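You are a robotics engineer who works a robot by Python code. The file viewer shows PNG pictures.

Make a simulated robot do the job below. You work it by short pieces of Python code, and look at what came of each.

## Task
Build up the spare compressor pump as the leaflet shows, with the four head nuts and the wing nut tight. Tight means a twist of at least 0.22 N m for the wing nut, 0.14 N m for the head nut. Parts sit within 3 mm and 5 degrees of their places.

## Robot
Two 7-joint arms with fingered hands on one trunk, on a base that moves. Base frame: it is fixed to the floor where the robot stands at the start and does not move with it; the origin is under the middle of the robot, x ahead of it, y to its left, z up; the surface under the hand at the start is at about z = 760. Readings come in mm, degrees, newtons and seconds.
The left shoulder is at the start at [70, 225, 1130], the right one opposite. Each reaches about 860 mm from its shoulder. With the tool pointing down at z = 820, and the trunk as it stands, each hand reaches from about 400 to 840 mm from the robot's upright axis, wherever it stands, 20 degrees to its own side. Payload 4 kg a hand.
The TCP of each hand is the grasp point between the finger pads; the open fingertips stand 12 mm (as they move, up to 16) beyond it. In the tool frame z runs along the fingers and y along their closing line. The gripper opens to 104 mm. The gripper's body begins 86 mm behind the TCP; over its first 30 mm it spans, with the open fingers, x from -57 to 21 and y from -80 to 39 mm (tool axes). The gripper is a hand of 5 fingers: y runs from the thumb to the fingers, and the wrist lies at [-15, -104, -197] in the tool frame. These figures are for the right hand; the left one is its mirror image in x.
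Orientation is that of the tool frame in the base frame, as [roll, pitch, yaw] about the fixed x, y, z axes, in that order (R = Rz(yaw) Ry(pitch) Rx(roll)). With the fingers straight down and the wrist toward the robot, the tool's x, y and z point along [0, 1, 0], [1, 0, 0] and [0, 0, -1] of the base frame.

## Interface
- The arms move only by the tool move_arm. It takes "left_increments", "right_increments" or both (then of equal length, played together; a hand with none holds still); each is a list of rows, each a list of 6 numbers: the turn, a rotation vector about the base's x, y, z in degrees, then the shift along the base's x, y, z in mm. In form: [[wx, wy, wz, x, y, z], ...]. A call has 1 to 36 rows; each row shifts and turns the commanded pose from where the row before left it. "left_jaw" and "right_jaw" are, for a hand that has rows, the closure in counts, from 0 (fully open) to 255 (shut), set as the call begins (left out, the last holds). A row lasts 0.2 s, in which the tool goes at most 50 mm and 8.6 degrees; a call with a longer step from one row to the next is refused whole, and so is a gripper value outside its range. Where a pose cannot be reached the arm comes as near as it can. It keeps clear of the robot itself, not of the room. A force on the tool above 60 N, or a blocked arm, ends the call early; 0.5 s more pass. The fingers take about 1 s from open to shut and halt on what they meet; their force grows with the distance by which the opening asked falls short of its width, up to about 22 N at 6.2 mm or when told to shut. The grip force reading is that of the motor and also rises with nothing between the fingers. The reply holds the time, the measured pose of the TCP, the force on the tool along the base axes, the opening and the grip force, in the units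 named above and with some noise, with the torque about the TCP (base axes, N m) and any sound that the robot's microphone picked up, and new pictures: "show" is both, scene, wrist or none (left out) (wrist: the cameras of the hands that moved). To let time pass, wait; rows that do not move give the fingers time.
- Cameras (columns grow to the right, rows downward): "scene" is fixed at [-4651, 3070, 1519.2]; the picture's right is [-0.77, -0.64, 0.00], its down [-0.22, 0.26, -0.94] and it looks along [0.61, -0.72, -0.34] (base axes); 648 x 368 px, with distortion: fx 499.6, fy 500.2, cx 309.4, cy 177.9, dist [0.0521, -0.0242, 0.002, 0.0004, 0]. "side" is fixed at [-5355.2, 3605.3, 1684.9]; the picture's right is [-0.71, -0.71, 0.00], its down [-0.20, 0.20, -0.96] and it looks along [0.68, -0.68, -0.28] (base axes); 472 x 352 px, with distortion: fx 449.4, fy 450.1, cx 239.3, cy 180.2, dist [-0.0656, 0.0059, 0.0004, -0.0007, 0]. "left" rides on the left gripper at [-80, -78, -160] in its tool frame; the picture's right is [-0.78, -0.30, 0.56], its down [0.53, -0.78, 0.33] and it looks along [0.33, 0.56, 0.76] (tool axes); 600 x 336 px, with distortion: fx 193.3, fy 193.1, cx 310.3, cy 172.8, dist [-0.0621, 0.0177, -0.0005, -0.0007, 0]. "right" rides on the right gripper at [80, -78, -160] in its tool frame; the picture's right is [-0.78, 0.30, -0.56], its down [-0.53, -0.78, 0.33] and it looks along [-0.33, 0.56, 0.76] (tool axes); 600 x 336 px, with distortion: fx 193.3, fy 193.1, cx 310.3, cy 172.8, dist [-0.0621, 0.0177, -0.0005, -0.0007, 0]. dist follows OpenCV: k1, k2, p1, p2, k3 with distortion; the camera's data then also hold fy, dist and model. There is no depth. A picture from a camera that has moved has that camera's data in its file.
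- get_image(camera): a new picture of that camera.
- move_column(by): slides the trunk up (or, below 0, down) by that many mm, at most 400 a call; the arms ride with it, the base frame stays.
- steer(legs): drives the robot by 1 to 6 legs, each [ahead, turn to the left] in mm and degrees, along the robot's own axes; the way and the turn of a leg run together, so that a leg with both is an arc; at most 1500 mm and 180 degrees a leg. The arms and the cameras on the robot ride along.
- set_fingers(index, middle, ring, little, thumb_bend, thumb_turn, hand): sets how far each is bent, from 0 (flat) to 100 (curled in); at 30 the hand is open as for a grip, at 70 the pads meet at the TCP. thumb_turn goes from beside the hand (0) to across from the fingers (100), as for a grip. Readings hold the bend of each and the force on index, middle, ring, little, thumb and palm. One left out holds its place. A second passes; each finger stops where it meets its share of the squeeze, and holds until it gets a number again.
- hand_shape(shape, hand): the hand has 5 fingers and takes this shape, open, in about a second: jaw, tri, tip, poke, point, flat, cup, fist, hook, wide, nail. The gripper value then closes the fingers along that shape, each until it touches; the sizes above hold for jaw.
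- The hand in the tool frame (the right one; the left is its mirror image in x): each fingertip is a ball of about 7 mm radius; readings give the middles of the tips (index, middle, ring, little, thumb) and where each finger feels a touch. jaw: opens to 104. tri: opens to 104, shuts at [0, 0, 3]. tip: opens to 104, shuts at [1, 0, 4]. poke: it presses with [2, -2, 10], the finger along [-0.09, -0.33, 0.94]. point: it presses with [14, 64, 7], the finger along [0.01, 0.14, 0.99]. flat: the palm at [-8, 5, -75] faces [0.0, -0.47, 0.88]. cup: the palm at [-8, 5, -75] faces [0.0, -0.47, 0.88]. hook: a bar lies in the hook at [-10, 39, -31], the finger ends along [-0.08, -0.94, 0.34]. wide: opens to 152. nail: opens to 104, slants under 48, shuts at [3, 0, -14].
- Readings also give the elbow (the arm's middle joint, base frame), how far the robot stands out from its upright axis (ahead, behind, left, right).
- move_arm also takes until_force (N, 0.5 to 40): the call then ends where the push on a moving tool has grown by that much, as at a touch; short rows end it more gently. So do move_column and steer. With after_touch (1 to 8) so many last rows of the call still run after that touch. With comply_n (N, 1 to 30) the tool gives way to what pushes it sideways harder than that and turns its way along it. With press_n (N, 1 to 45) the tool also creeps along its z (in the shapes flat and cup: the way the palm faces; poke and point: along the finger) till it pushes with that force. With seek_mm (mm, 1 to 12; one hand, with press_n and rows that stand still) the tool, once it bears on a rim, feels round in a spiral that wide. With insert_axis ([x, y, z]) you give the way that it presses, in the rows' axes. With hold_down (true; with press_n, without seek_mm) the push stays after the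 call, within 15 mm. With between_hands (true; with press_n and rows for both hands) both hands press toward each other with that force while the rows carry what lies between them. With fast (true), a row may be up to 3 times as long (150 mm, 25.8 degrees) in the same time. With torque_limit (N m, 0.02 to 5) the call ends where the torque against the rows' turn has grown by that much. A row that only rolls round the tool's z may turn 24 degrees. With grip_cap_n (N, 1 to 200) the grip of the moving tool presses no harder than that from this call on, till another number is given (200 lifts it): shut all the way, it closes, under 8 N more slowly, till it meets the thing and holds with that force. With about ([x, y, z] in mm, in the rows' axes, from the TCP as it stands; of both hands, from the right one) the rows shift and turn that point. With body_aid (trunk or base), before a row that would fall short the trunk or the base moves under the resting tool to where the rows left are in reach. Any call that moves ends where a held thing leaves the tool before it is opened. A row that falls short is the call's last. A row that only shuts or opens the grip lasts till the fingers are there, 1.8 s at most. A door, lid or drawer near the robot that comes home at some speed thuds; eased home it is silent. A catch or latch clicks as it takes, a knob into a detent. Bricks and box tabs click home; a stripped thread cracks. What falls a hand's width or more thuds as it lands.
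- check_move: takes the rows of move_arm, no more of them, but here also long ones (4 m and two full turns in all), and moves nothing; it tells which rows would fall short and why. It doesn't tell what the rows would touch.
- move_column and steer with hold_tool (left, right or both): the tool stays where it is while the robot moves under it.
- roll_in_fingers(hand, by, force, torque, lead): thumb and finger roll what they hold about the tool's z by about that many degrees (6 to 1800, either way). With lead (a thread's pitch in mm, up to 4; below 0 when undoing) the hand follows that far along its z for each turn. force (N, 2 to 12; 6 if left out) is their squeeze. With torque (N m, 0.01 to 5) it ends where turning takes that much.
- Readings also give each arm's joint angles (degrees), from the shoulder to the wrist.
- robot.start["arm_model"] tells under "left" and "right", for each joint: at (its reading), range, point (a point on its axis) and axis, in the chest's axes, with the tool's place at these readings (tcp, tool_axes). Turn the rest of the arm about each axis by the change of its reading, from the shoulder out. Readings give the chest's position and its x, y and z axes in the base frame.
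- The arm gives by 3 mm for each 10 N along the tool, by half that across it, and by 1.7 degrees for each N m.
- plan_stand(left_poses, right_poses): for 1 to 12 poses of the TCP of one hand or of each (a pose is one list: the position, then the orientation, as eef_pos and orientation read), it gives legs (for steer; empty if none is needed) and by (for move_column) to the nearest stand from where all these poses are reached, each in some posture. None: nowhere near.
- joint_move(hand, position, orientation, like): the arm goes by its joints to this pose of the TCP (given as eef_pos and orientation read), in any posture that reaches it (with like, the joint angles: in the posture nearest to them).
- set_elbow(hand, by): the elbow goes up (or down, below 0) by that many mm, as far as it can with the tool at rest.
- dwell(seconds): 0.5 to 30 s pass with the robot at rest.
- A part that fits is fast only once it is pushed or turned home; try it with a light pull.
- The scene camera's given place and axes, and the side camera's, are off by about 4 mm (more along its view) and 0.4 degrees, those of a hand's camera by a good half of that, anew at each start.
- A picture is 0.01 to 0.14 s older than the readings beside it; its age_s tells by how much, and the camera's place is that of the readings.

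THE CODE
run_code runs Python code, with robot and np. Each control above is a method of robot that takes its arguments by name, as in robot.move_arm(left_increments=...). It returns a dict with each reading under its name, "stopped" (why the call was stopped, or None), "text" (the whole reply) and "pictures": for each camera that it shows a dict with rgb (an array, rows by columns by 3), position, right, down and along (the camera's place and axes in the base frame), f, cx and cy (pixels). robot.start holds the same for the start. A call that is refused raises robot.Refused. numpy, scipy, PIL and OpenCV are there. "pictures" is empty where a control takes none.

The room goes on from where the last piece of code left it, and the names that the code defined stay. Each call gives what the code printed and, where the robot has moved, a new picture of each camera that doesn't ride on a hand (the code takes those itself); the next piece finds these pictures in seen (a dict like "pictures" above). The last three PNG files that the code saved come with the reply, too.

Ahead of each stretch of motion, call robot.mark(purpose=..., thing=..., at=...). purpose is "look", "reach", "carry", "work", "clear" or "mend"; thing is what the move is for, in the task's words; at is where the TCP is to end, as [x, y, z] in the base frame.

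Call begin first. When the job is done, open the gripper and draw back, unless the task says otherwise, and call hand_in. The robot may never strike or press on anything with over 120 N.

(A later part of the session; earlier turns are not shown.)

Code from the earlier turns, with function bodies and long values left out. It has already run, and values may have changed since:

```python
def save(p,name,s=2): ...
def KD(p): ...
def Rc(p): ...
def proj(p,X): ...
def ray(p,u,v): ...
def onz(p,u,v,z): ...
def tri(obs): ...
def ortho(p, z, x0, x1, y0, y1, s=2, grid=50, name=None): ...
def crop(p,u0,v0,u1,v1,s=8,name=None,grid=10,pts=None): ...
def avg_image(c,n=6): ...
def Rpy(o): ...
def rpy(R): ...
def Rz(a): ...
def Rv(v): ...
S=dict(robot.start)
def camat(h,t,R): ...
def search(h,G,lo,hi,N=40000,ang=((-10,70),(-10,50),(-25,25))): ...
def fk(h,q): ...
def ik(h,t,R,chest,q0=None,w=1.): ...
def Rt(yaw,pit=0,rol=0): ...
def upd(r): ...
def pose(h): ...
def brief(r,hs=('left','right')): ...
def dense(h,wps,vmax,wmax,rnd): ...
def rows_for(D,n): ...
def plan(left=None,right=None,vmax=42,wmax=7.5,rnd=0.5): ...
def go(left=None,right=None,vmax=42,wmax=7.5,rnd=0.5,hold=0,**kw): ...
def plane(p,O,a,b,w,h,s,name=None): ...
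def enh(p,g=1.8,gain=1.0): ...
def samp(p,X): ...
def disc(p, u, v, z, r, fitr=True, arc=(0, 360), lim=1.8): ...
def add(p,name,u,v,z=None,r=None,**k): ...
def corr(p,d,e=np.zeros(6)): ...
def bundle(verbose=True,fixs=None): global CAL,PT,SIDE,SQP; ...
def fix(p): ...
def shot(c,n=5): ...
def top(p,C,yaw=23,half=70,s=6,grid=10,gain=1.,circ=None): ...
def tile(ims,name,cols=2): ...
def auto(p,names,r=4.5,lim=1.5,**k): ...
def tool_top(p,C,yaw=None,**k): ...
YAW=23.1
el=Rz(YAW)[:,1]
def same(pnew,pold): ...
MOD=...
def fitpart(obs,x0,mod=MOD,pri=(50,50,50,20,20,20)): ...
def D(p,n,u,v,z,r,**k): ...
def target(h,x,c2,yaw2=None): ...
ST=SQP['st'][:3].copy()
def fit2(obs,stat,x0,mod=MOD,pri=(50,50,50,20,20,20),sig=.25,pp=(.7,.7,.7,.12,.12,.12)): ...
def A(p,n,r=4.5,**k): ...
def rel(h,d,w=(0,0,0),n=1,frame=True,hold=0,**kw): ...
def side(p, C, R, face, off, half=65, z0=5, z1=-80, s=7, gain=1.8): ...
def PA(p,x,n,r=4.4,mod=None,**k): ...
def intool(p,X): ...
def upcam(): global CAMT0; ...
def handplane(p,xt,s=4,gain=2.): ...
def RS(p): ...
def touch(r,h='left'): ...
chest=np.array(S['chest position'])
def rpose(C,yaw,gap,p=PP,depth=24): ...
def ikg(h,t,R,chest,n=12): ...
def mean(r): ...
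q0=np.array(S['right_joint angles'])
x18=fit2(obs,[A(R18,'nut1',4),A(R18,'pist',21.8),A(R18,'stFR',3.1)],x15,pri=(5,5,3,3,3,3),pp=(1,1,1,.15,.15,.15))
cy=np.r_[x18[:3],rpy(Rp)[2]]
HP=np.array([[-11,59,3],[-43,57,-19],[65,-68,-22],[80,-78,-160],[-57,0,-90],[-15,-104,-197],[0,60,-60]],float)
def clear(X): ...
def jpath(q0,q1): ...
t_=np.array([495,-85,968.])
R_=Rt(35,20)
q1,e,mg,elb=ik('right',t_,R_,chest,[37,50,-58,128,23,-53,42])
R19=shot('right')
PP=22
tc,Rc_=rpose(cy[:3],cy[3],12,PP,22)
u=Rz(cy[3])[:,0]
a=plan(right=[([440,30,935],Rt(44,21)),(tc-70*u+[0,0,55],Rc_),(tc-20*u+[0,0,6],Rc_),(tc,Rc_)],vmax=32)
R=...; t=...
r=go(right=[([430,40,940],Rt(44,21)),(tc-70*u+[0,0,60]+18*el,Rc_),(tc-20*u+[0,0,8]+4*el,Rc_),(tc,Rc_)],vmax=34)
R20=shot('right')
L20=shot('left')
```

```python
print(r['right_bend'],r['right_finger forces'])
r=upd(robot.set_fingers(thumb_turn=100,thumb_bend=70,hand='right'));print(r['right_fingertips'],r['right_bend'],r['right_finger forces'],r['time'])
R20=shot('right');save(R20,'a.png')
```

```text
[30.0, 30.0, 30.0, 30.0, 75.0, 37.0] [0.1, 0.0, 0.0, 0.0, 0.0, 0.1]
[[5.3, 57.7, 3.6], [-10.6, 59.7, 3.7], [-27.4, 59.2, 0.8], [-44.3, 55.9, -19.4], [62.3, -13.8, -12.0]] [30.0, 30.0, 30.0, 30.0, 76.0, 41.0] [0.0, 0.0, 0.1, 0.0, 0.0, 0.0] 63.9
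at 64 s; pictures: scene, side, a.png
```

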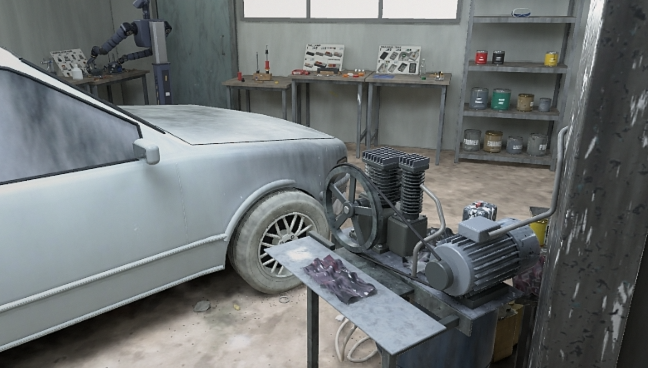

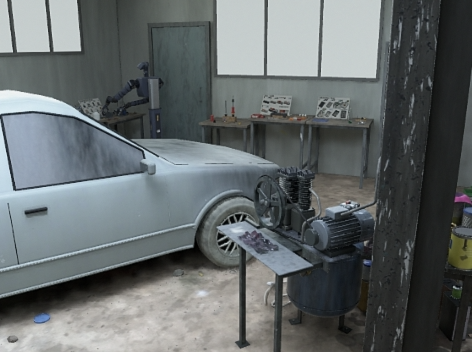

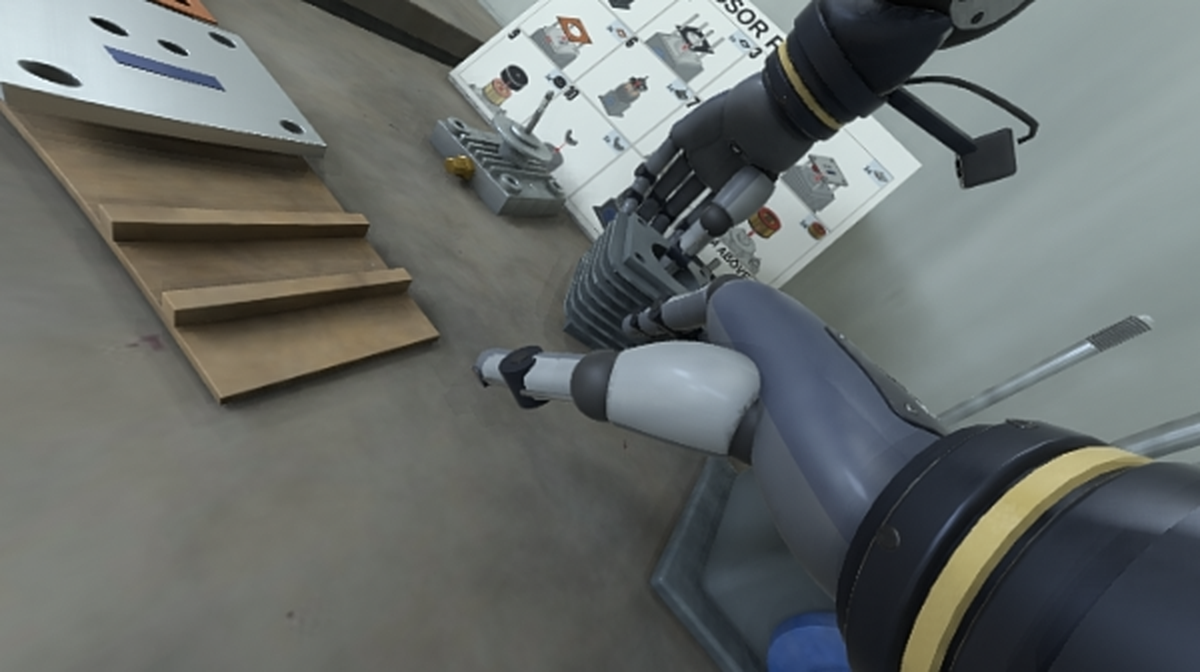

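```python
r=upd(robot.set_fingers(thumb_turn=100,thumb_bend=56,hand='right'));print(r['right_fingertips'],r['right_bend'],r['right_finger forces'],r['time'],r['right_contact_force'])
R20=shot('right');save(R20,'a.png')
```

```text
[[5.3, 57.7, 3.6], [-10.6, 59.7, 3.7], [-27.4, 59.2, 0.8], [-43.0, 54.1, -16.8], [61.2, -32.2, -10.9]] [30.0, 30.0, 30.0, 33.0, 39.0, 59.0] [0.1, 0.0, 0.0, 0.0, 0.0, 0.1] 65.2 [0.4, 0.1, 0.2]
at 65 s; pictures: scene, side, a.png
```

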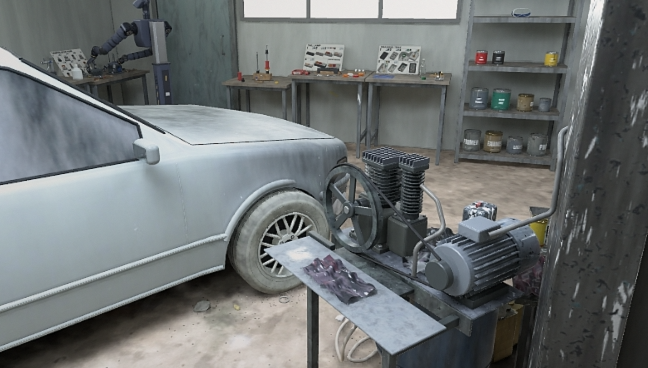

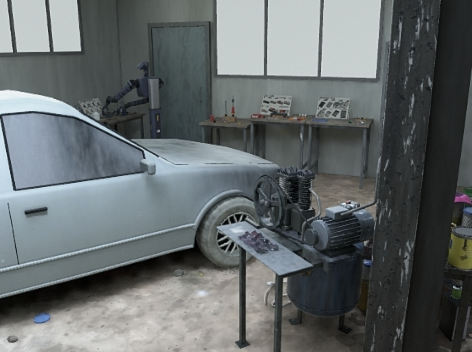

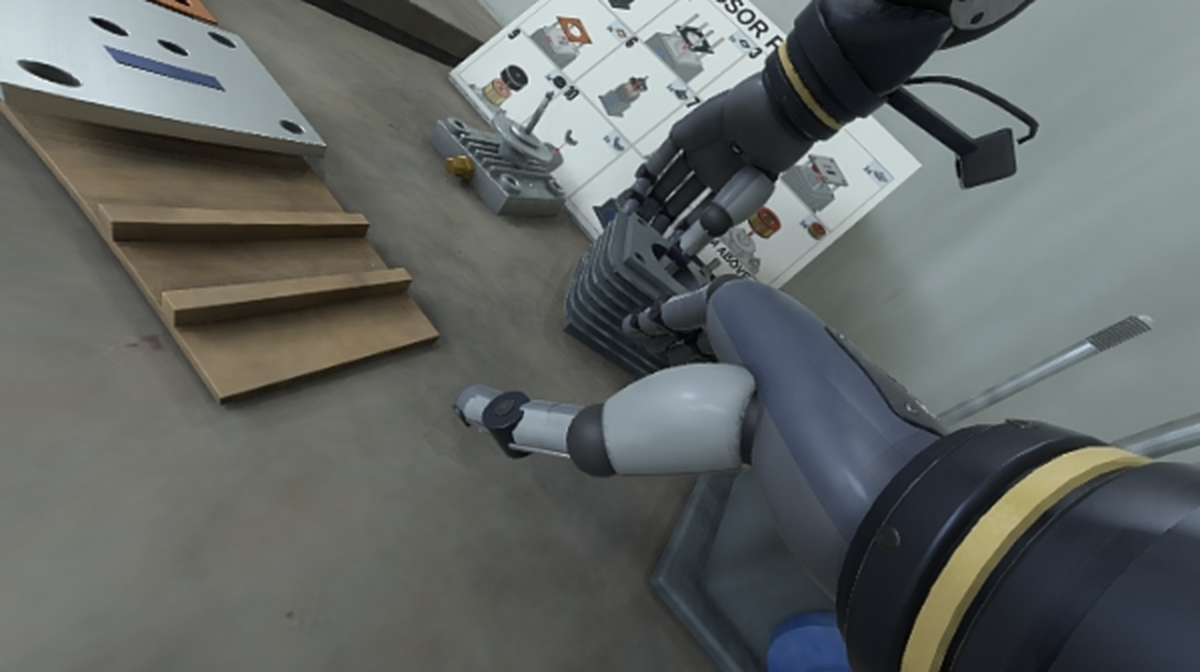

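```python
def both(dl,dr,n=2,wl=(0,0,0),wr=(0,0,0),hold=2,**kw):
    r=upd(robot.move_arm(left_increments=[(np.r_[wl,dl]/n).round(4).tolist()]*n+[[0]*6]*hold,right_increments=[(np.r_[wr,dr]/n).round(4).tolist()]*n+[[0]*6]*hold,**kw));st(r);return r
def st(r,yaw=None):
    R=Rz(rpy(pose('left')[1])[2]-90);print('t',r['time'],r['stopped'])
    for h in('left','right'):
        F=np.array(r.get(h+'_mean force',r[h+'_contact_force']))
        print(h,r[h+'_eef_pos'],r[h+'_orientation'],'F(u,v,z)',R.T@F,'T',(R.T@r[h+'_torque']).round(2).tolist(),'ff',r[h+'_finger forces']);print('   ',r[h+'_fingertips'],touch(r,h))
r=upd(robot.move_arm(right_increments=[np.r_[0,0,0,u*k].tolist() for k in (4,4,3,2,2,2)],until_force=3));st(r)
r=both(-3*u,4*u,n=3)
```

```text
t 66.6 stopped in row 5 (right hand): the force on the tool changed by as much as was asked; the commanded pose now lies on the row's line, as far along as the tool got
left [627.8, 340.2, 816.0] [-167.3, 0.1, 140.4] F(u,v,z) [  1.2   0.2 -13.2] T [0.03, -0.09, -0.05] ff [11.4, 6.5, 2.2, 0.3, 19.2, 0.1]
    [[-6.6, 21.8, 3.9], [11.0, 22.2, 4.1], [27.2, 19.7, -0.3], [41.4, 18.0, -12.0], [-0.8, -16.1, 3.2]] ['left_touch: [[-6.8, 16.9, 4.5], [11.3, 16.8, 5.7], [27.6, 15.0, 2.3], -, [-1.1, -11.5, 1.8]]']
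right [527.3, 230.5, 790.7] [157.7, 0.0, 142.2] F(u,v,z) [-1.   1.  -1.2] T [0.01, -0.0, 0.0] ff [0.2, 0.9, 0.0, 0.1, 0.1, 0.0]
    [[5.3, 57.7, 3.6], [-11.0, 58.6, 4.6], [-27.4, 59.2, 0.8], [-42.2, 54.0, -18.0], [0.1, -25.6, 2.7]] ['right_touch: [-, [-11.2, 71.8, -8.2], -, -, -]']
t 67.7 None
left [627.4, 339.9, 816.1] [-167.5, 0.1, 140.6] F(u,v,z) [  6.9   0.2 -15.7] T [-0.02, -0.1, -0.08] ff [12.7, 7.5, 2.9, 0.7, 16.9, 0.0]
    [[-6.6, 21.8, 3.9], [10.5, 21.9, 4.8], [26.6, 21.1, 0.8], [41.4, 18.0, -12.0], [-0.8, -16.1, 3.2]] ['left_touch: [[-5.8, 17.7, 5.6], [10.6, 17.1, 5.3], [26.7, 16.2, 2.4], [41.7, 13.1, -10.7], [-0.5, -11.0, 2.7]]']
right [528.6, 231.2, 791.8] [157.3, 0.0, 142.2] F(u,v,z) [-9.5  0.2  2.2] T [-0.0, -0.34, -0.05] ff [3.9, 4.9, 0.6, 0.0, 0.0, 0.0]
    [[5.6, 56.1, 4.0], [-11.0, 56.1, 5.2], [-26.7, 59.5, 0.6], [-41.6, 55.6, -18.5], [0.2, -27.8, 2.7]] ['right_touch: [[8.3, 62.8, 8.7], [-11.2, 69.3, -6.7], [-22.9, 63.8, 7.0], -, -]']
at 68 s; pictures: scene, side
```

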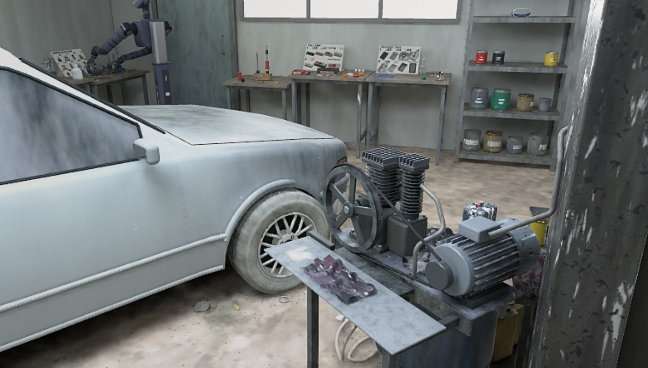

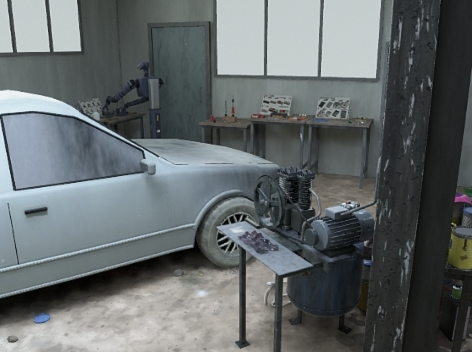

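```python
r=upd(robot.set_fingers(index=20,middle=18,ring=16,hand='right'));st(r);print(r['right_bend'])
```

```text
t 69.0 None
left [629.3, 344.4, 817.3] [-168.0, 0.0, 140.7] F(u,v,z) [ 11.6   1.  -14.6] T [0.03, -0.17, -0.13] ff [16.1, 8.8, 4.7, 2.2, 15.7, 0.0]
    [[-6.2, 26.1, 5.4], [11.3, 24.6, 4.7], [28.6, 23.3, 0.8], [43.2, 18.3, -11.8], [-2.1, -11.7, 1.9]] ['left_touch: [[-6.6, 22.1, 5.7], [11.2, 20.3, 6.1], [27.4, 19.0, 1.2], [41.9, 14.3, -11.2], [-1.8, -7.6, 0.9]]']
right [529.4, 227.5, 785.5] [158.5, 0.0, 141.5] F(u,v,z) [-13.4  -0.9  -2.1] T [0.11, -0.07, -0.25] ff [5.3, 5.3, 6.2, 0.0, 0.0, 0.1]
    [[7.1, 68.7, -1.9], [-10.9, 69.9, 0.5], [-30.5, 72.8, -6.0], [-42.5, 54.5, -18.3], [0.2, -27.8, 2.7]] ['right_touch: [[11.0, 75.2, 3.0], [-7.3, 77.2, 0.2], [-25.8, 79.1, -0.3], -, -]']
[24.0, 24.0, 20.0, 32.0, 51.0, 100.0]
at 69 s; pictures: scene, side
```

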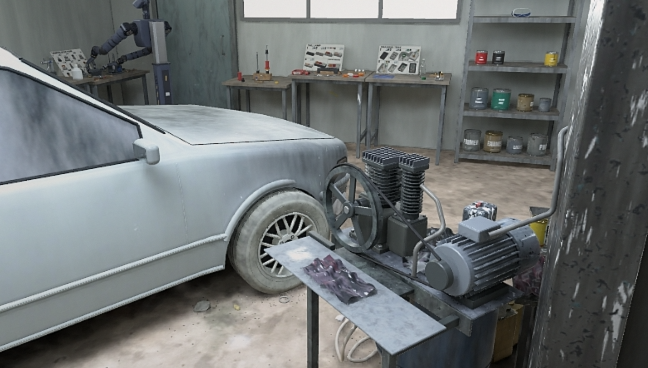

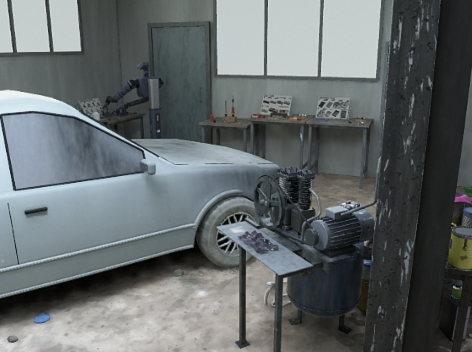

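```python
r=both(-5*u,5*u,n=3)
```

```text
t 70.5 None
left [627.6, 346.2, 819.2] [-168.2, -0.1, 140.9] F(u,v,z) [ 23.6   4.8 -13.8] T [-0.02, -0.23, -0.13] ff [18.7, 10.6, 5.4, 2.8, 14.1, 0.1]
    [[-6.1, 29.0, 4.2], [12.2, 28.3, 5.6], [28.0, 25.3, 1.8], [42.7, 20.2, -11.1], [-1.8, -9.1, 2.0]] ['left_touch: [[-6.8, 26.0, 6.3], [11.5, 22.8, 6.3], [26.9, 19.7, 3.4], [42.5, 16.6, -10.2], [-1.4, -3.7, 1.3]]']
right [532.7, 228.1, 788.5] [157.5, 0.0, 140.8] F(u,v,z) [-23.4  -3.4   0.1] T [0.09, -0.62, -0.48] ff [4.8, 12.1, 5.2, 0.1, 0.0, 0.1]
    [[7.7, 65.0, 0.1], [-10.5, 68.8, 2.3], [-28.6, 73.4, -6.2], [-42.9, 55.7, -17.4], [-0.3, -26.3, 2.3]] ['right_touch: [[12.0, 71.7, 4.0], [-5.7, 74.7, 2.0], [-24.6, 78.7, -0.4], -, -]']
at 70 s; pictures: scene, side
```

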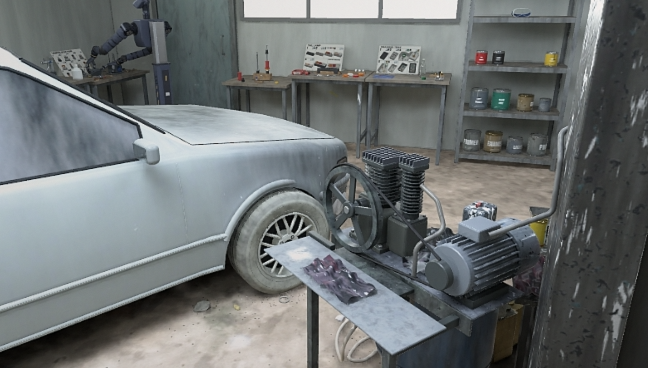

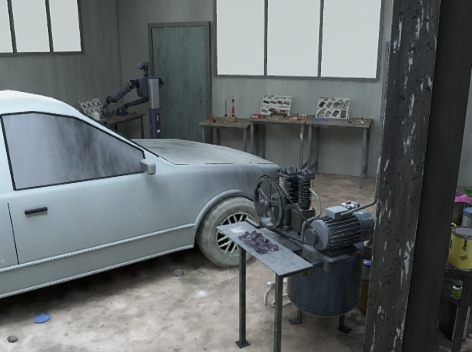

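```python
robot.mark(purpose='carry',thing='cylinder',at=[643,118,907])
r=both(-2*u+[0,0,5],2*u+[0,0,11],n=4)
L21=shot('left');R21=shot('right')
tile([crop(enh(L21,1,2.2),260,140,450,336,4),crop(enh(R21,1,1.6),250,70,400,220,5)],'a.png')
```

```text
t 72.2 None
left [624.7, 344.4, 822.0] [-168.1, -0.2, 141.0] F(u,v,z) [ 23.2   5.7 -16.3] T [0.02, -0.14, -0.04] ff [19.2, 10.7, 5.4, 2.5, 13.6, 0.0]
    [[-5.8, 30.6, 4.6], [11.7, 27.4, 6.1], [28.0, 25.3, 1.8], [43.6, 18.5, -11.8], [-3.0, -7.5, 1.9]] ['left_touch: [[-6.8, 27.3, 5.6], [11.3, 23.3, 6.3], [27.4, 21.8, 2.6], [42.3, 14.6, -9.7], [-1.5, -2.3, 0.3]]']
right [534.2, 228.0, 794.5] [158.5, -0.2, 140.5] F(u,v,z) [-23.2  -5.6  -5.5] T [0.15, -0.31, -0.57] ff [7.7, 7.7, 9.8, 0.0, 0.0, 0.0]
    [[1.2, 63.4, 0.4], [-11.0, 66.8, 1.6], [-29.7, 72.1, -5.0], [-42.9, 55.7, -17.4], [-0.3, -26.3, 2.3]] ['right_touch: [[4.7, 70.0, 4.2], [-6.9, 73.1, 1.6], [-26.8, 78.0, -0.2], -, -]']
at 72 s; pictures: scene, side, a.png
```

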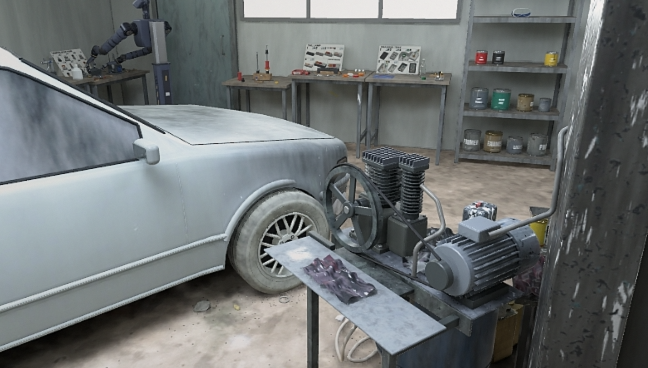

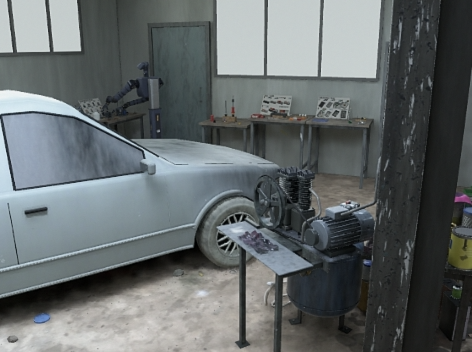

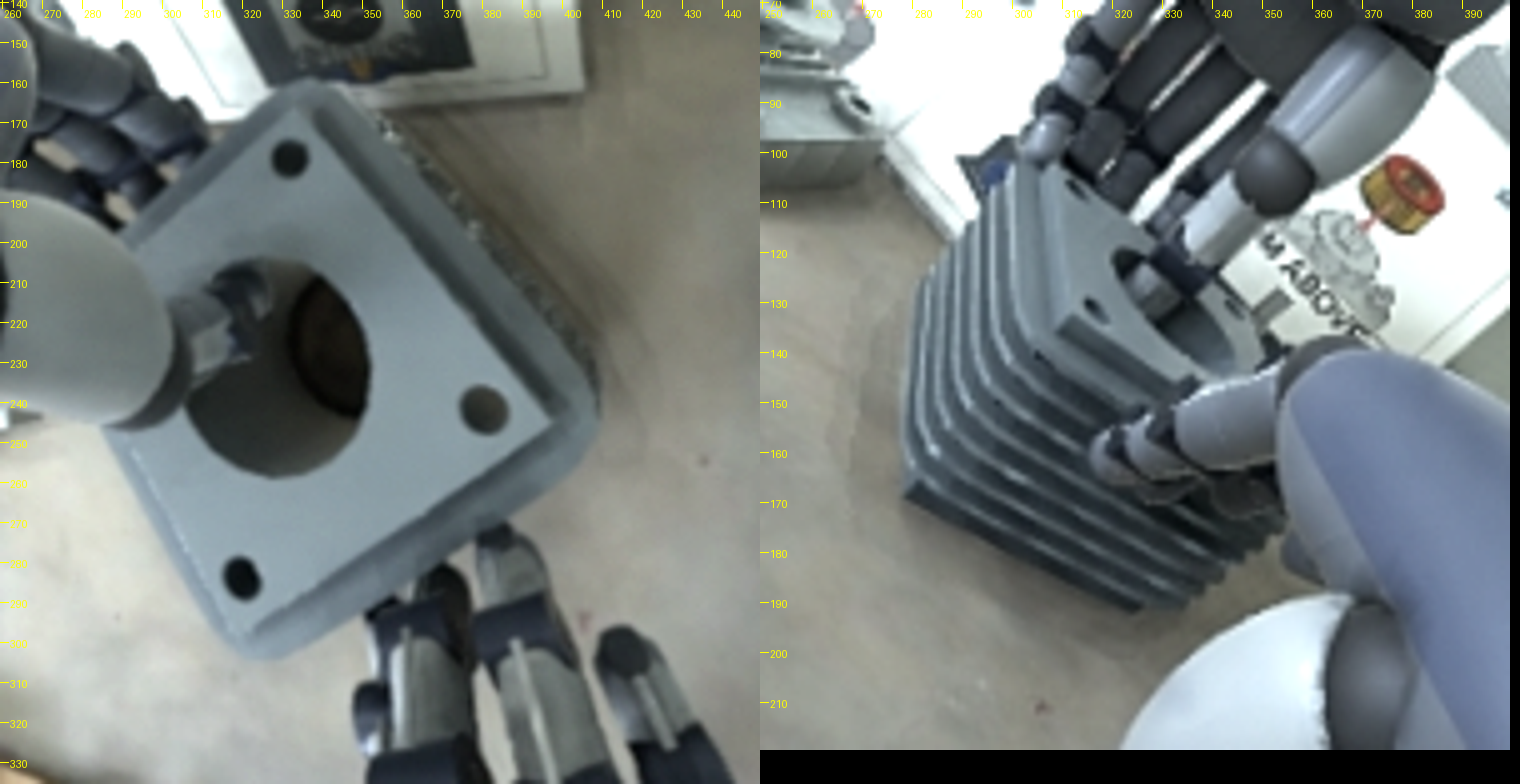

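```python
MODC=dict(MOD);MODC.update({'cBR':[42,-42,0],'cFR':[-42,-42,0],'cBL':[42,42,0],'cFL':[-42,42,0]})
def cyfit(Lp,Rp_,seedL,seedR,x0,stat=[],z=None,pp=(1,1,1,.15,.15,.15)):
    z=x0[2] if z is None else z
    obs=[D(Lp,n,u_,v_,z,23.7 if n=='C' else 4.5,lim=1.5) for n,u_,v_ in seedL]+[(Rp_,n,u_,v_) for n,u_,v_ in seedR]
    x=fit2(obs,stat,x0,mod=MODC,pri=(20,20,20,10,10,10),pp=pp);Rp=Rz(YAW)@Rv(x[3:])
    for p in(Lp,Rp_):
        o_,tt,RR=intool(p,x[:3]);print(p['hand'],'tcp in part',Rp.T@(tt-x[:3]),'hand rpy in part',rpy(Rp.T@RR))
    print('part rpy',rpy(Rp),'bottom z',[float((x[:3]+Rp@[a,b,-70])[2].round(1)) for a in(-42,42) for b in(-42,42)]);return x
x21=cyfit(L21,R21,[('BR',332,179),('FR',380.6,241.6),('FL',320,284)],[('FL',316.2,131),('BL',313,106.7),('BR',344.3,130.5)],x18)
```

```text
BR 332.0 179.25 4.52
FR 380.5 242.07 4.64
FL 319.99 284.2 4.48
pose [611.39 319.1  834.63   0.79  -1.28  37.06] sd [0.96 0.89 0.87 0.52 0.37 0.19] 
cams [-0.96 -0.06 -0.24  0.03 -0.06 -0.01  0.03  0.97  0.27 -0.14 -0.02  0.04]
lBR(-0.2,-0.1) lFR(0.0,0.1) lFL(0.1,-0.1) rFL(0.0,-0.0) rBL(0.0,-0.0) rBR(-0.1,0.2)
rel to studs (f,l,z) [  86.34  197.17 -144.36] yaw err 37.03
left tcp in part [ 29.3   2.3 -12.9] hand rpy in part [-166.8    0.2   80.8]
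right tcp in part [-117.8   21.6  -38. ] hand rpy in part [159.9   0.6  80.3]
part rpy [ 0.3 -1.4 60.2] bottom z [763.3, 763.8, 765.5, 766.0]
at 72 s; pictures: none, as the robot has not moved
```

```python
uh=Rz(51)[:,0];vh=Rz(51)[:,1]
r=both(-3*vh+[0,0,5]-.5*uh,10*vh+[0,0,8]+.5*uh,n=4,hold=2)
L22=shot('left');R22=shot('right')
tile([crop(enh(L22,1,2.2),260,140,450,336,4),crop(enh(R22,1,1.6),250,70,400,220,5)],'a.png')
```

```text
t 73.9 None
left [628.3, 338.4, 825.9] [-168.1, 0.0, 140.3] F(u,v,z) [ 19.6   0.9 -16.2] T [0.06, -0.2, -0.34] ff [14.0, 11.8, 3.4, 3.4, 15.3, 0.0]
    [[-6.8, 29.1, 4.4], [11.8, 30.1, 6.6], [26.7, 28.0, 1.6], [42.0, 23.7, -12.3], [-0.7, -8.8, 1.5]] ['left_touch: [[-6.6, 26.5, 5.4], [11.3, 25.1, 6.1], [26.9, 24.1, 1.7], [41.5, 21.0, -9.8], [-0.8, -4.9, -0.2]]']
right [523.5, 240.7, 805.8] [158.1, 0.0, 142.1] F(u,v,z) [-19.2  -0.5  -2.5] T [-0.01, -0.23, -0.01] ff [8.3, 9.5, 0.1, 0.0, 0.0, 0.1]
    [[3.7, 56.2, 4.9], [-11.5, 57.0, 2.0], [-29.1, 79.0, -6.4], [-42.9, 55.7, -17.4], [-0.3, -26.3, 2.3]] ['right_touch: [[5.8, 62.4, 8.1], [-9.8, 64.1, 4.5], -, -, -]']
at 74 s; pictures: scene, side, a.png
```

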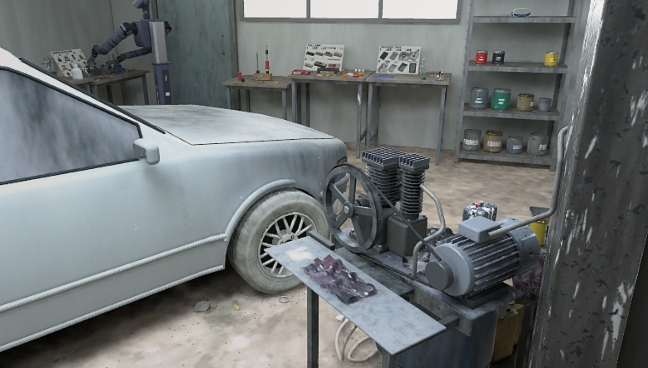

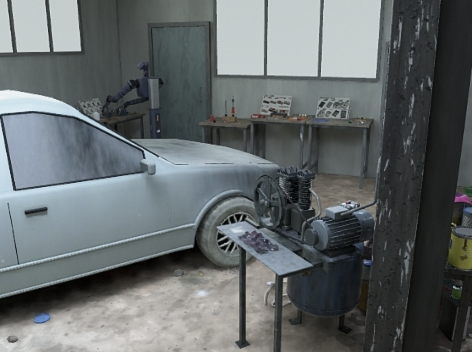

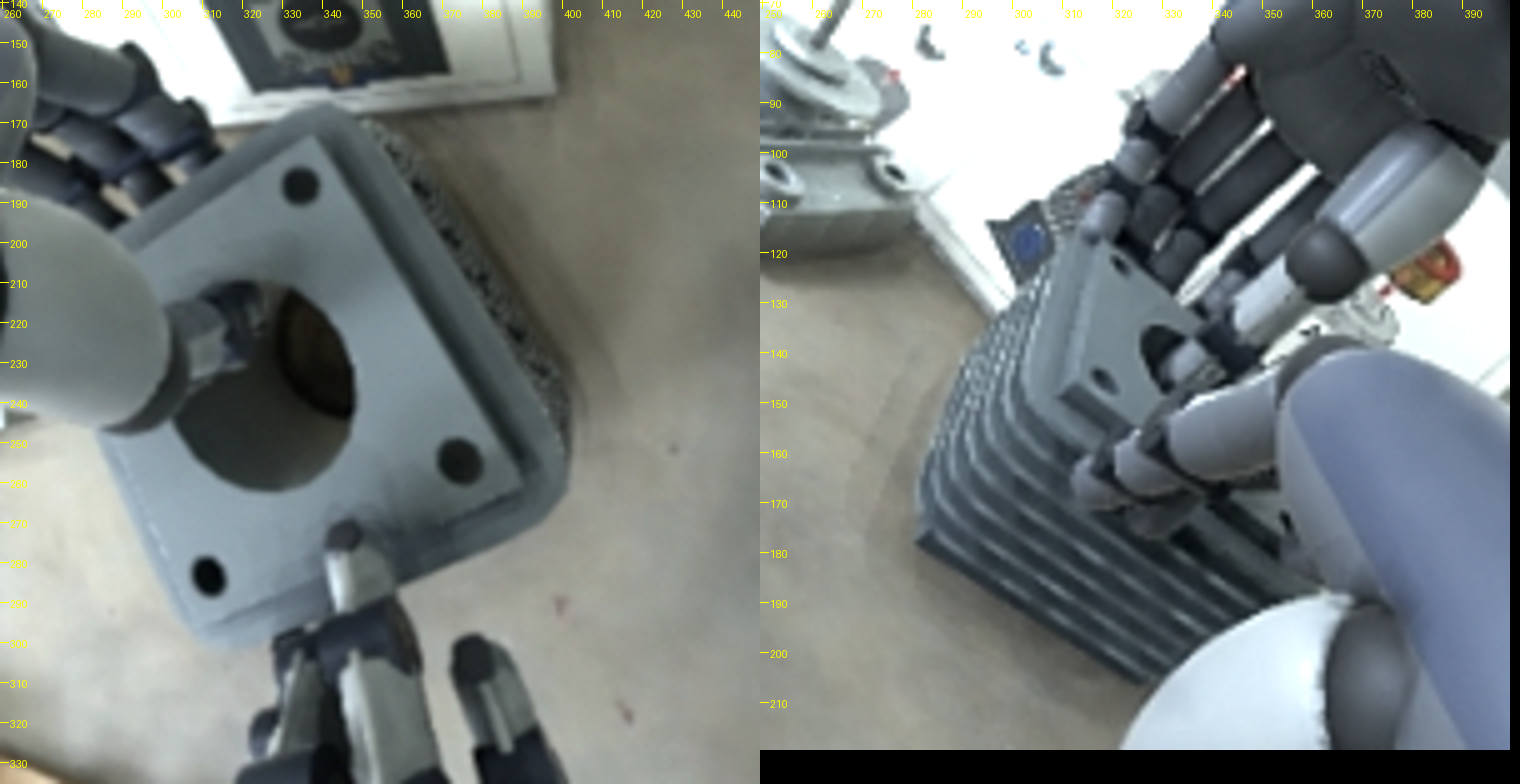

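```python
robot.mark(purpose='mend',thing='cylinder',at=[500,212,830])
r=both(9*uh+[0,0,-16],-45*uh+[0,0,6],n=5,hold=2)
L23=shot('left');R23=shot('right')
tile([crop(enh(L23,1,2.2),260,140,450,336,4),crop(enh(R23,1,1.6),250,70,400,220,5)],'a.png')
```

```text
t 76.6 None
left [628.8, 337.2, 819.8] [-167.4, 0.3, 140.5] F(u,v,z) [-3.6  4.   5. ] T [0.04, -0.0, 0.0] ff [10.9, 4.8, 1.9, 1.2, 21.3, 0.0]
    [[-5.2, 23.1, 4.9], [11.7, 23.7, 5.6], [27.6, 22.7, -0.2], [42.9, 19.3, -11.9], [0.0, -15.5, 2.7]] ['left_touch: [[-6.3, 19.3, 5.1], [12.2, 19.0, 5.9], [27.2, 16.7, 0.7], [43.5, 14.9, -10.3], [-0.3, -10.0, 0.9]]']
right [497.3, 211.2, 816.3] [157.8, -0.1, 142.3] F(u,v,z) [-0.1  0.1 -0. ] T [0.03, -0.02, 0.0] ff [0.0, 0.1, 0.0, 0.0, 0.0, 0.0]
    [[7.6, 71.4, -3.0], [-11.4, 80.0, -1.3], [-29.8, 78.0, -8.7], [-42.9, 55.7, -17.4], [-0.2, -26.4, 2.9]] []
at 77 s; pictures: scene, side, a.png
```

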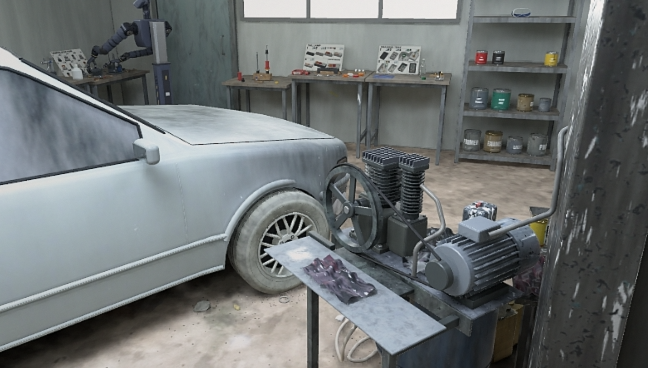

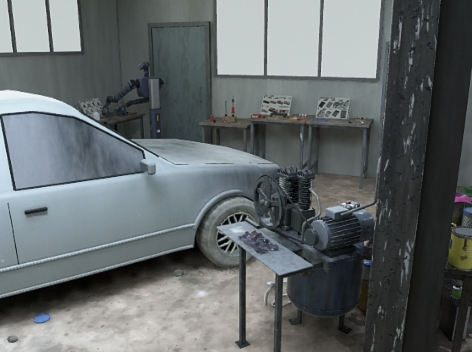

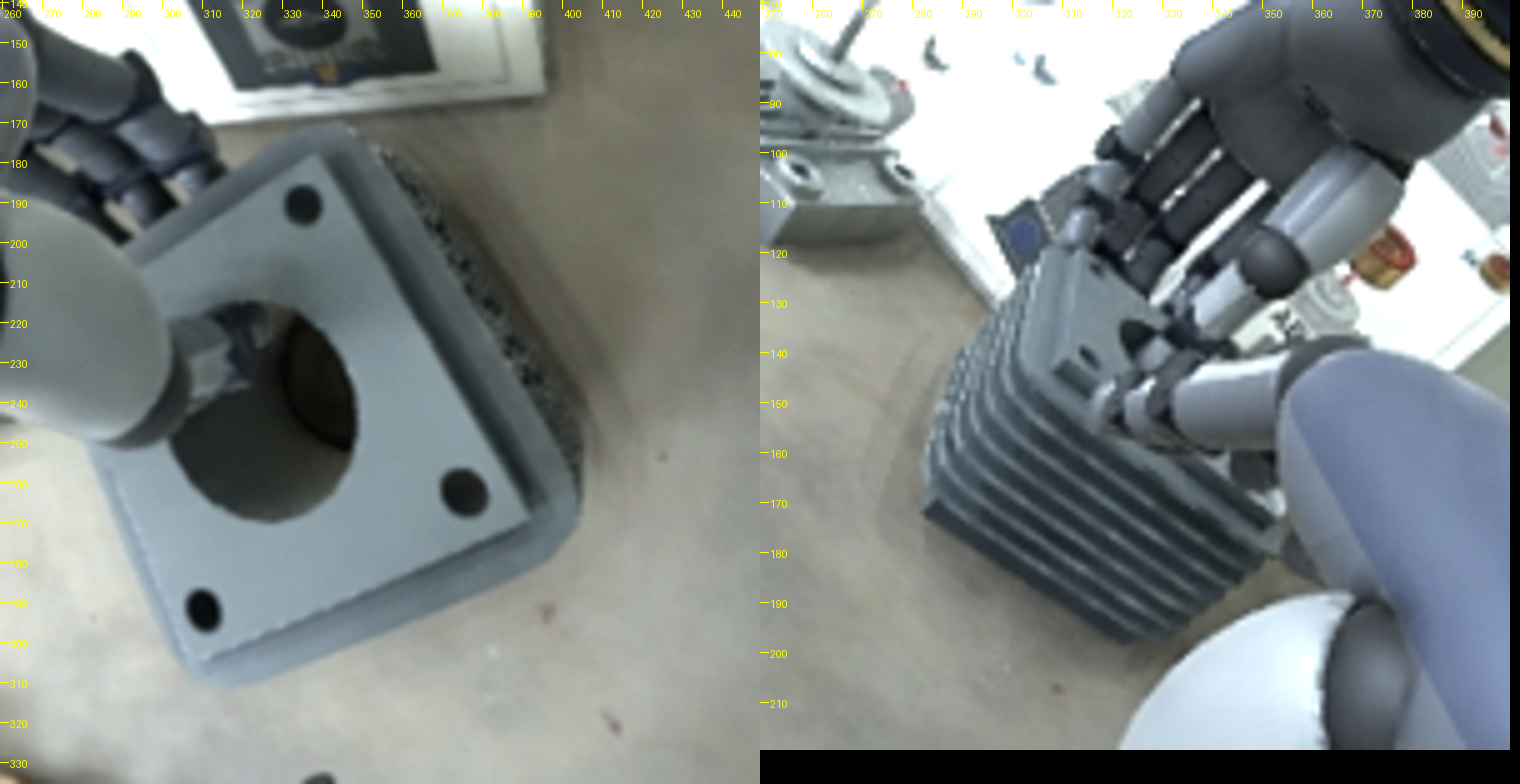

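```python
x23=cyfit(L23,R23,[('BR',335.3,190.5),('FR',375.6,262.4),('FL',310.5,291.6)],[('FL',315.2,140.6),('BL',316.8,123)],x18)
cy=np.r_[x23[:2],832.7,x23[5]+YAW];u=Rz(cy[3])[:,0];v=Rz(cy[3])[:,1]
LAM=17;PP=22
Rl=Rt(cy[3],-LAM);tl=cy[:3]+37*u-[0,0,22]+1*v*0
Rr=Rt(cy[3],PP);tr=cy[:3]-37*u-[0,0,22]-1*v
a=plan(left=[(tl,Rl)],right=[(pose('right')[0]+[0,0,45],Rr),(tr+[0,0,50],Rr),(tr,Rr)],vmax=25)
print(robot.check_move(**a)['text'])
for C,yw in [(cy[:3],cy[3]),(cy[:3]+[0,0,225],cy[3]),(ST+[0,0,80],YAW),(ST-[0,0,52],YAW)]:
    uu=Rz(yw)[:,0]
    for h,t_,R_,q in [('left',C+37*uu-[0,0,22],Rt(yw,-LAM),S['left_joint angles']),('right',C-37*uu-[0,0,22],Rt(yw,PP),S['right_joint angles'])]:
        q,e,mg,elb=ik(h,t_,R_,chest,q);print(h,t_,q.round(),round(e,1),round(mg),elb.round())
```

```text
BR 335.32 190.83 4.53
FR 375.54 262.68 4.55
FL 310.41 292.19 4.44
pose [606.44 310.37 833.73   0.09  -0.14  28.88] sd [1.01 0.92 0.92 0.65 0.45 0.21] 
cams [-1.24  0.16  0.12 -0.01 -0.09  0.03  0.52  1.12  0.23 -0.14  0.07  0.02]
lBR(-0.0,0.0) lFR(-0.0,-0.0) lFL(-0.0,0.0) rFL(-0.0,0.0) rBL(0.1,0.1)
rel to studs (f,l,z) [  78.36  191.08 -145.25] yaw err 28.85
left tcp in part [ 35.6  -1.1 -13. ] hand rpy in part [-167.3    0.3   88.6]
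right tcp in part [-145.2   24.1  -17. ] hand rpy in part [157.9   0.2  90.3]
part rpy [ 0.1 -0.2 52. ] bottom z [763.6, 763.7, 763.8, 763.9]
right hand would fall short: row 10, 11 (row 10: the arm would meet the robot's body; short by 16.0 mm and 0.0 degrees; the last pose is in reach with the trunk moved by -50.0 mm; with body_aid the robot looks for a place from which the rows are in reach)
left fingertips at the last pose, as now bent (base frame): [[646.0, 352.0, 791.0], [633.0, 364.0, 789.0], [620.0, 374.0, 795.0], [608.0, 383.0, 807.0], [620.0, 328.0, 804.0]]
right fingertips at the last pose, as now bent (base frame): [[618.0, 336.0, 840.0], [639.0, 332.0, 841.0], [651.0, 316.0, 847.0], [646.0, 289.0, 848.0], [570.0, 262.0, 798.0]]
left [629.2 339.5 810.7] [ 48.  32. -48.  60.  34. -78.  71.] 0.0 37 [ 292.  389. 1068.]
right [583.7 281.2 810.7] [ 54. -21. -87.  30.  42. -11.  17.] 0.0 2 [ 314.  -89. 1074.]
left [ 629.2  339.5 1035.7] [  66.   39.  -47.   76.   44. -105.   71.] 0.0 10 [ 317.  423. 1156.]
right [ 583.7  281.2 1035.7] [ 77.  -9. -85.  66.  44. -38.  37.] 0.0 14 [ 385. -155. 1180.]
left [ 643.4  118.4 1037. ] [ 86.  23. -81.  72.  65. -89.  71.] 0.0 26 [ 381.  335. 1230.]
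right [ 575.3   89.4 1037. ] [ 69.  16. -79. 103.  19. -71.  66.] 0.0 39 [ 372. -295. 1139.]
left [643.4 118.4 905. ] [ 73.  21. -83.  67.  56. -78.  72.] 0.0 37 [ 372.  325. 1160.]
right [575.3  89.4 905. ] [ 47.  13. -73.  93.  -0. -59.  60.] 0.0 36 [ 311. -280. 1033.]
at 77 s; pictures: scene, side
```

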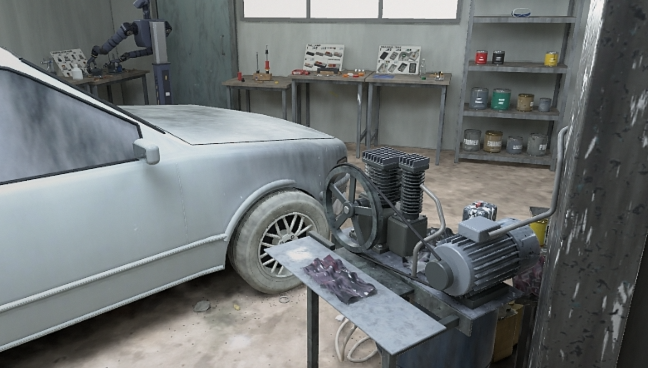

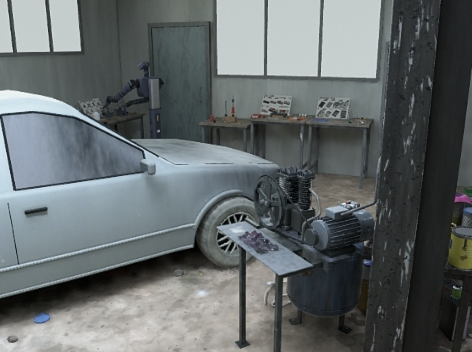

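```python
robot.mark(purpose='reach',thing='cylinder',at=tr.tolist())
r=upd(robot.move_column(by=-65,hold_tool='both'));st(r);chest=np.array(r['chest position']);print(chest)
r=upd(robot.hand_shape(shape='tip',hand='right'));st(r)
a=plan(left=[(tl,Rl)],right=[(pose('right')[0]+[0,0,45],Rr),(tr+[0,0,50],Rr),(tr,Rr)],vmax=25)
print(robot.check_move(**a)['text'])
R24=shot('right');save(R24,'a.png')
```

```text
t 78.2 None
left [628.6, 337.3, 819.8] [-167.6, 0.3, 140.6] F(u,v,z) [-3.5  4.3  4.3] T [0.07, 0.01, 0.01] ff [10.2, 5.1, 1.7, 1.3, 21.6, 0.0]
    [[-7.0, 22.5, 5.1], [10.5, 24.0, 4.3], [27.6, 22.7, -0.2], [42.9, 19.3, -11.9], [-0.4, -14.5, 1.7]] ['left_touch: [[-7.2, 18.7, 4.4], [10.9, 18.9, 5.6], [27.1, 16.4, 1.1], [42.9, 15.1, -9.1], [-0.3, -9.4, 0.9]]']
right [497.9, 211.4, 816.5] [157.8, -0.1, 142.2] F(u,v,z) [-0.6 -0.2 -0.2] T [0.03, -0.03, 0.01] ff [0.0, 0.0, 0.0, 0.1, 0.1, 0.0]
    [[7.6, 71.4, -3.0], [-11.4, 80.0, -1.3], [-29.8, 78.0, -8.7], [-42.9, 55.7, -17.4], [-0.2, -26.4, 2.9]] []
[  -0.7    0.6 1186.6]
t 79.1 None
left [628.7, 337.2, 819.8] [-167.7, 0.4, 140.4] F(u,v,z) [-3.8  4.1  4.4] T [0.05, -0.08, -0.07] ff [10.3, 4.7, 1.8, 2.1, 21.6, 0.1]
    [[-7.0, 22.5, 5.1], [12.1, 24.3, 3.8], [27.6, 22.7, -0.2], [42.9, 19.3, -11.9], [-0.4, -14.5, 1.7]] ['left_touch: [[-7.2, 19.4, 4.2], [11.0, 19.2, 5.7], [27.5, 17.1, 1.6], [43.5, 15.0, -9.5], [0.2, -10.4, 1.1]]']
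right [497.0, 210.2, 816.1] [157.8, -0.1, 142.2] F(u,v,z) [-0.5 -0.8 -0.4] T [0.02, 0.03, 0.0] ff [0.0, 0.0, 0.1, 0.0, 0.0, 0.0]
    [[0.0, 58.7, 2.3], [-9.5, -2.9, -42.4], [-25.2, -7.1, -53.3], [-36.5, -9.5, -56.1], [-0.8, -60.1, 1.7]] []
every row is in reach
left fingertips at the last pose, as now bent (base frame): [[648.0, 351.0, 789.0], [633.0, 364.0, 789.0], [621.0, 374.0, 794.0], [609.0, 383.0, 807.0], [621.0, 328.0, 803.0]]
right fingertips at the last pose, as now bent (base frame): [[619.0, 325.0, 831.0], [580.0, 260.0, 849.0], [588.0, 244.0, 858.0], [595.0, 236.0, 861.0], [552.0, 239.0, 787.0]]
at 80 s; pictures: scene, side, a.png
```

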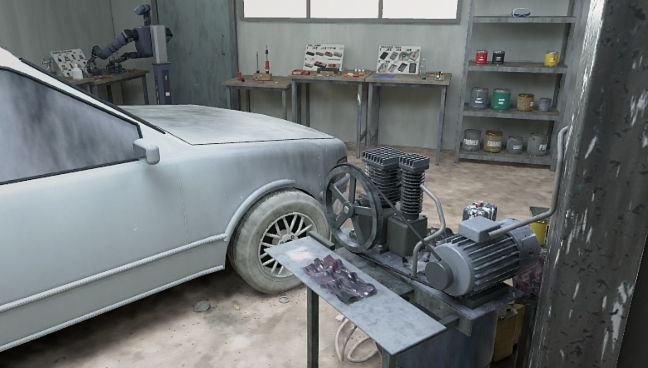

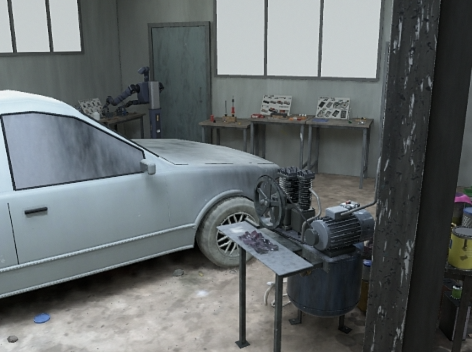

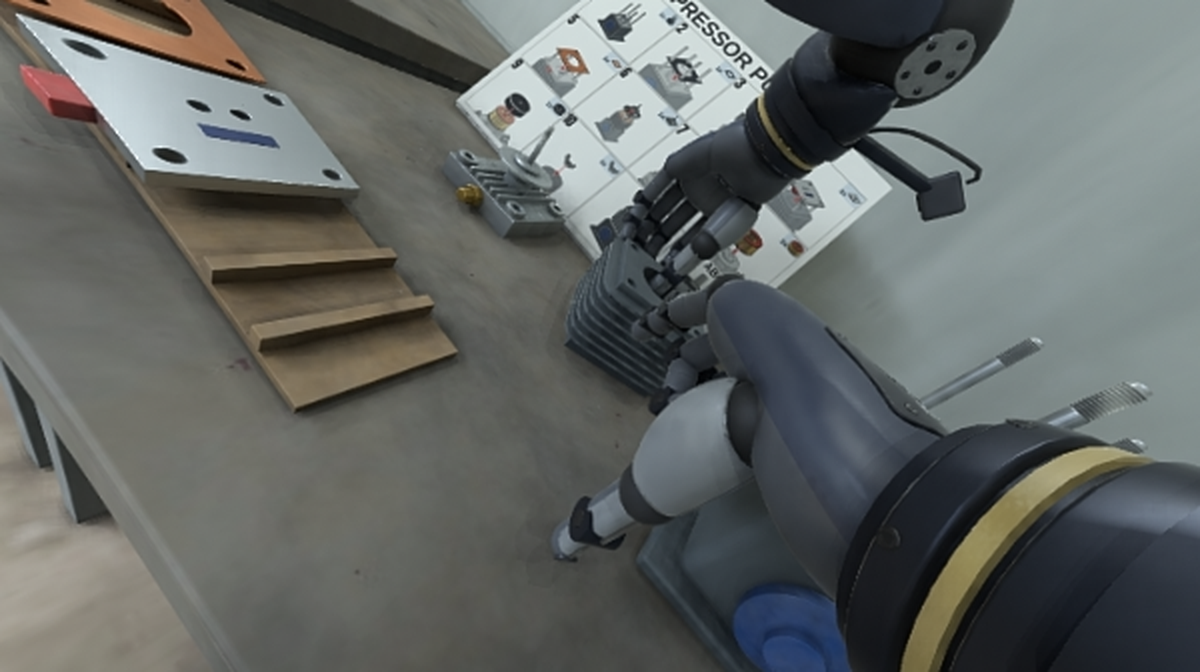

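```python
t,R=pose('right')
a=plan(right=[(t+[0,0,42]+10*u,Rr),(tr+[0,0,48]-4*u,Rr)],vmax=25)
n=len(a['right_increments']);a['left_increments']=[[0]*6]*n
r=upd(robot.move_arm(**a,left_jaw=186,right_jaw=155));st(r)
L25=shot('left');R25=shot('right')
tile([crop(enh(L25,1,2.2),260,140,450,336,4),crop(enh(R25,1,1.6),250,90,400,240,5)],'a.png')
```

```text
t 85.4 None
left [629.6, 336.5, 821.9] [-167.4, 0.2, 140.2] F(u,v,z) [1.9 0.3 0.3] T [0.03, 0.15, 0.03] ff [0.0, 0.1, 0.0, 0.0, 0.0, 0.0]
    [[-5.6, 28.2, 3.6], [11.2, 28.5, 3.8], [27.9, 28.7, 0.1], [43.4, 31.0, -11.8], [-0.5, -28.5, 2.6]] ['left_touch: [-, -, -, -, [-0.9, -50.7, -48.3]]']
right [584.5, 278.5, 858.8] [158.0, 0.0, 142.3] F(u,v,z) [-3.   0.8  0.5] T [-0.02, -0.08, 0.04] ff [0.0, 0.1, 0.1, 0.1, 0.1, 0.0]
    [[0.2, 24.0, 4.3], [-8.6, -3.2, -47.1], [-24.6, -6.9, -56.2], [-35.3, -7.9, -61.9], [0.3, -28.0, 2.5]] ['right_touch: [[-0.1, 39.8, -10.5], -, -, -, -]']
at 85 s; pictures: scene, side, a.png
```

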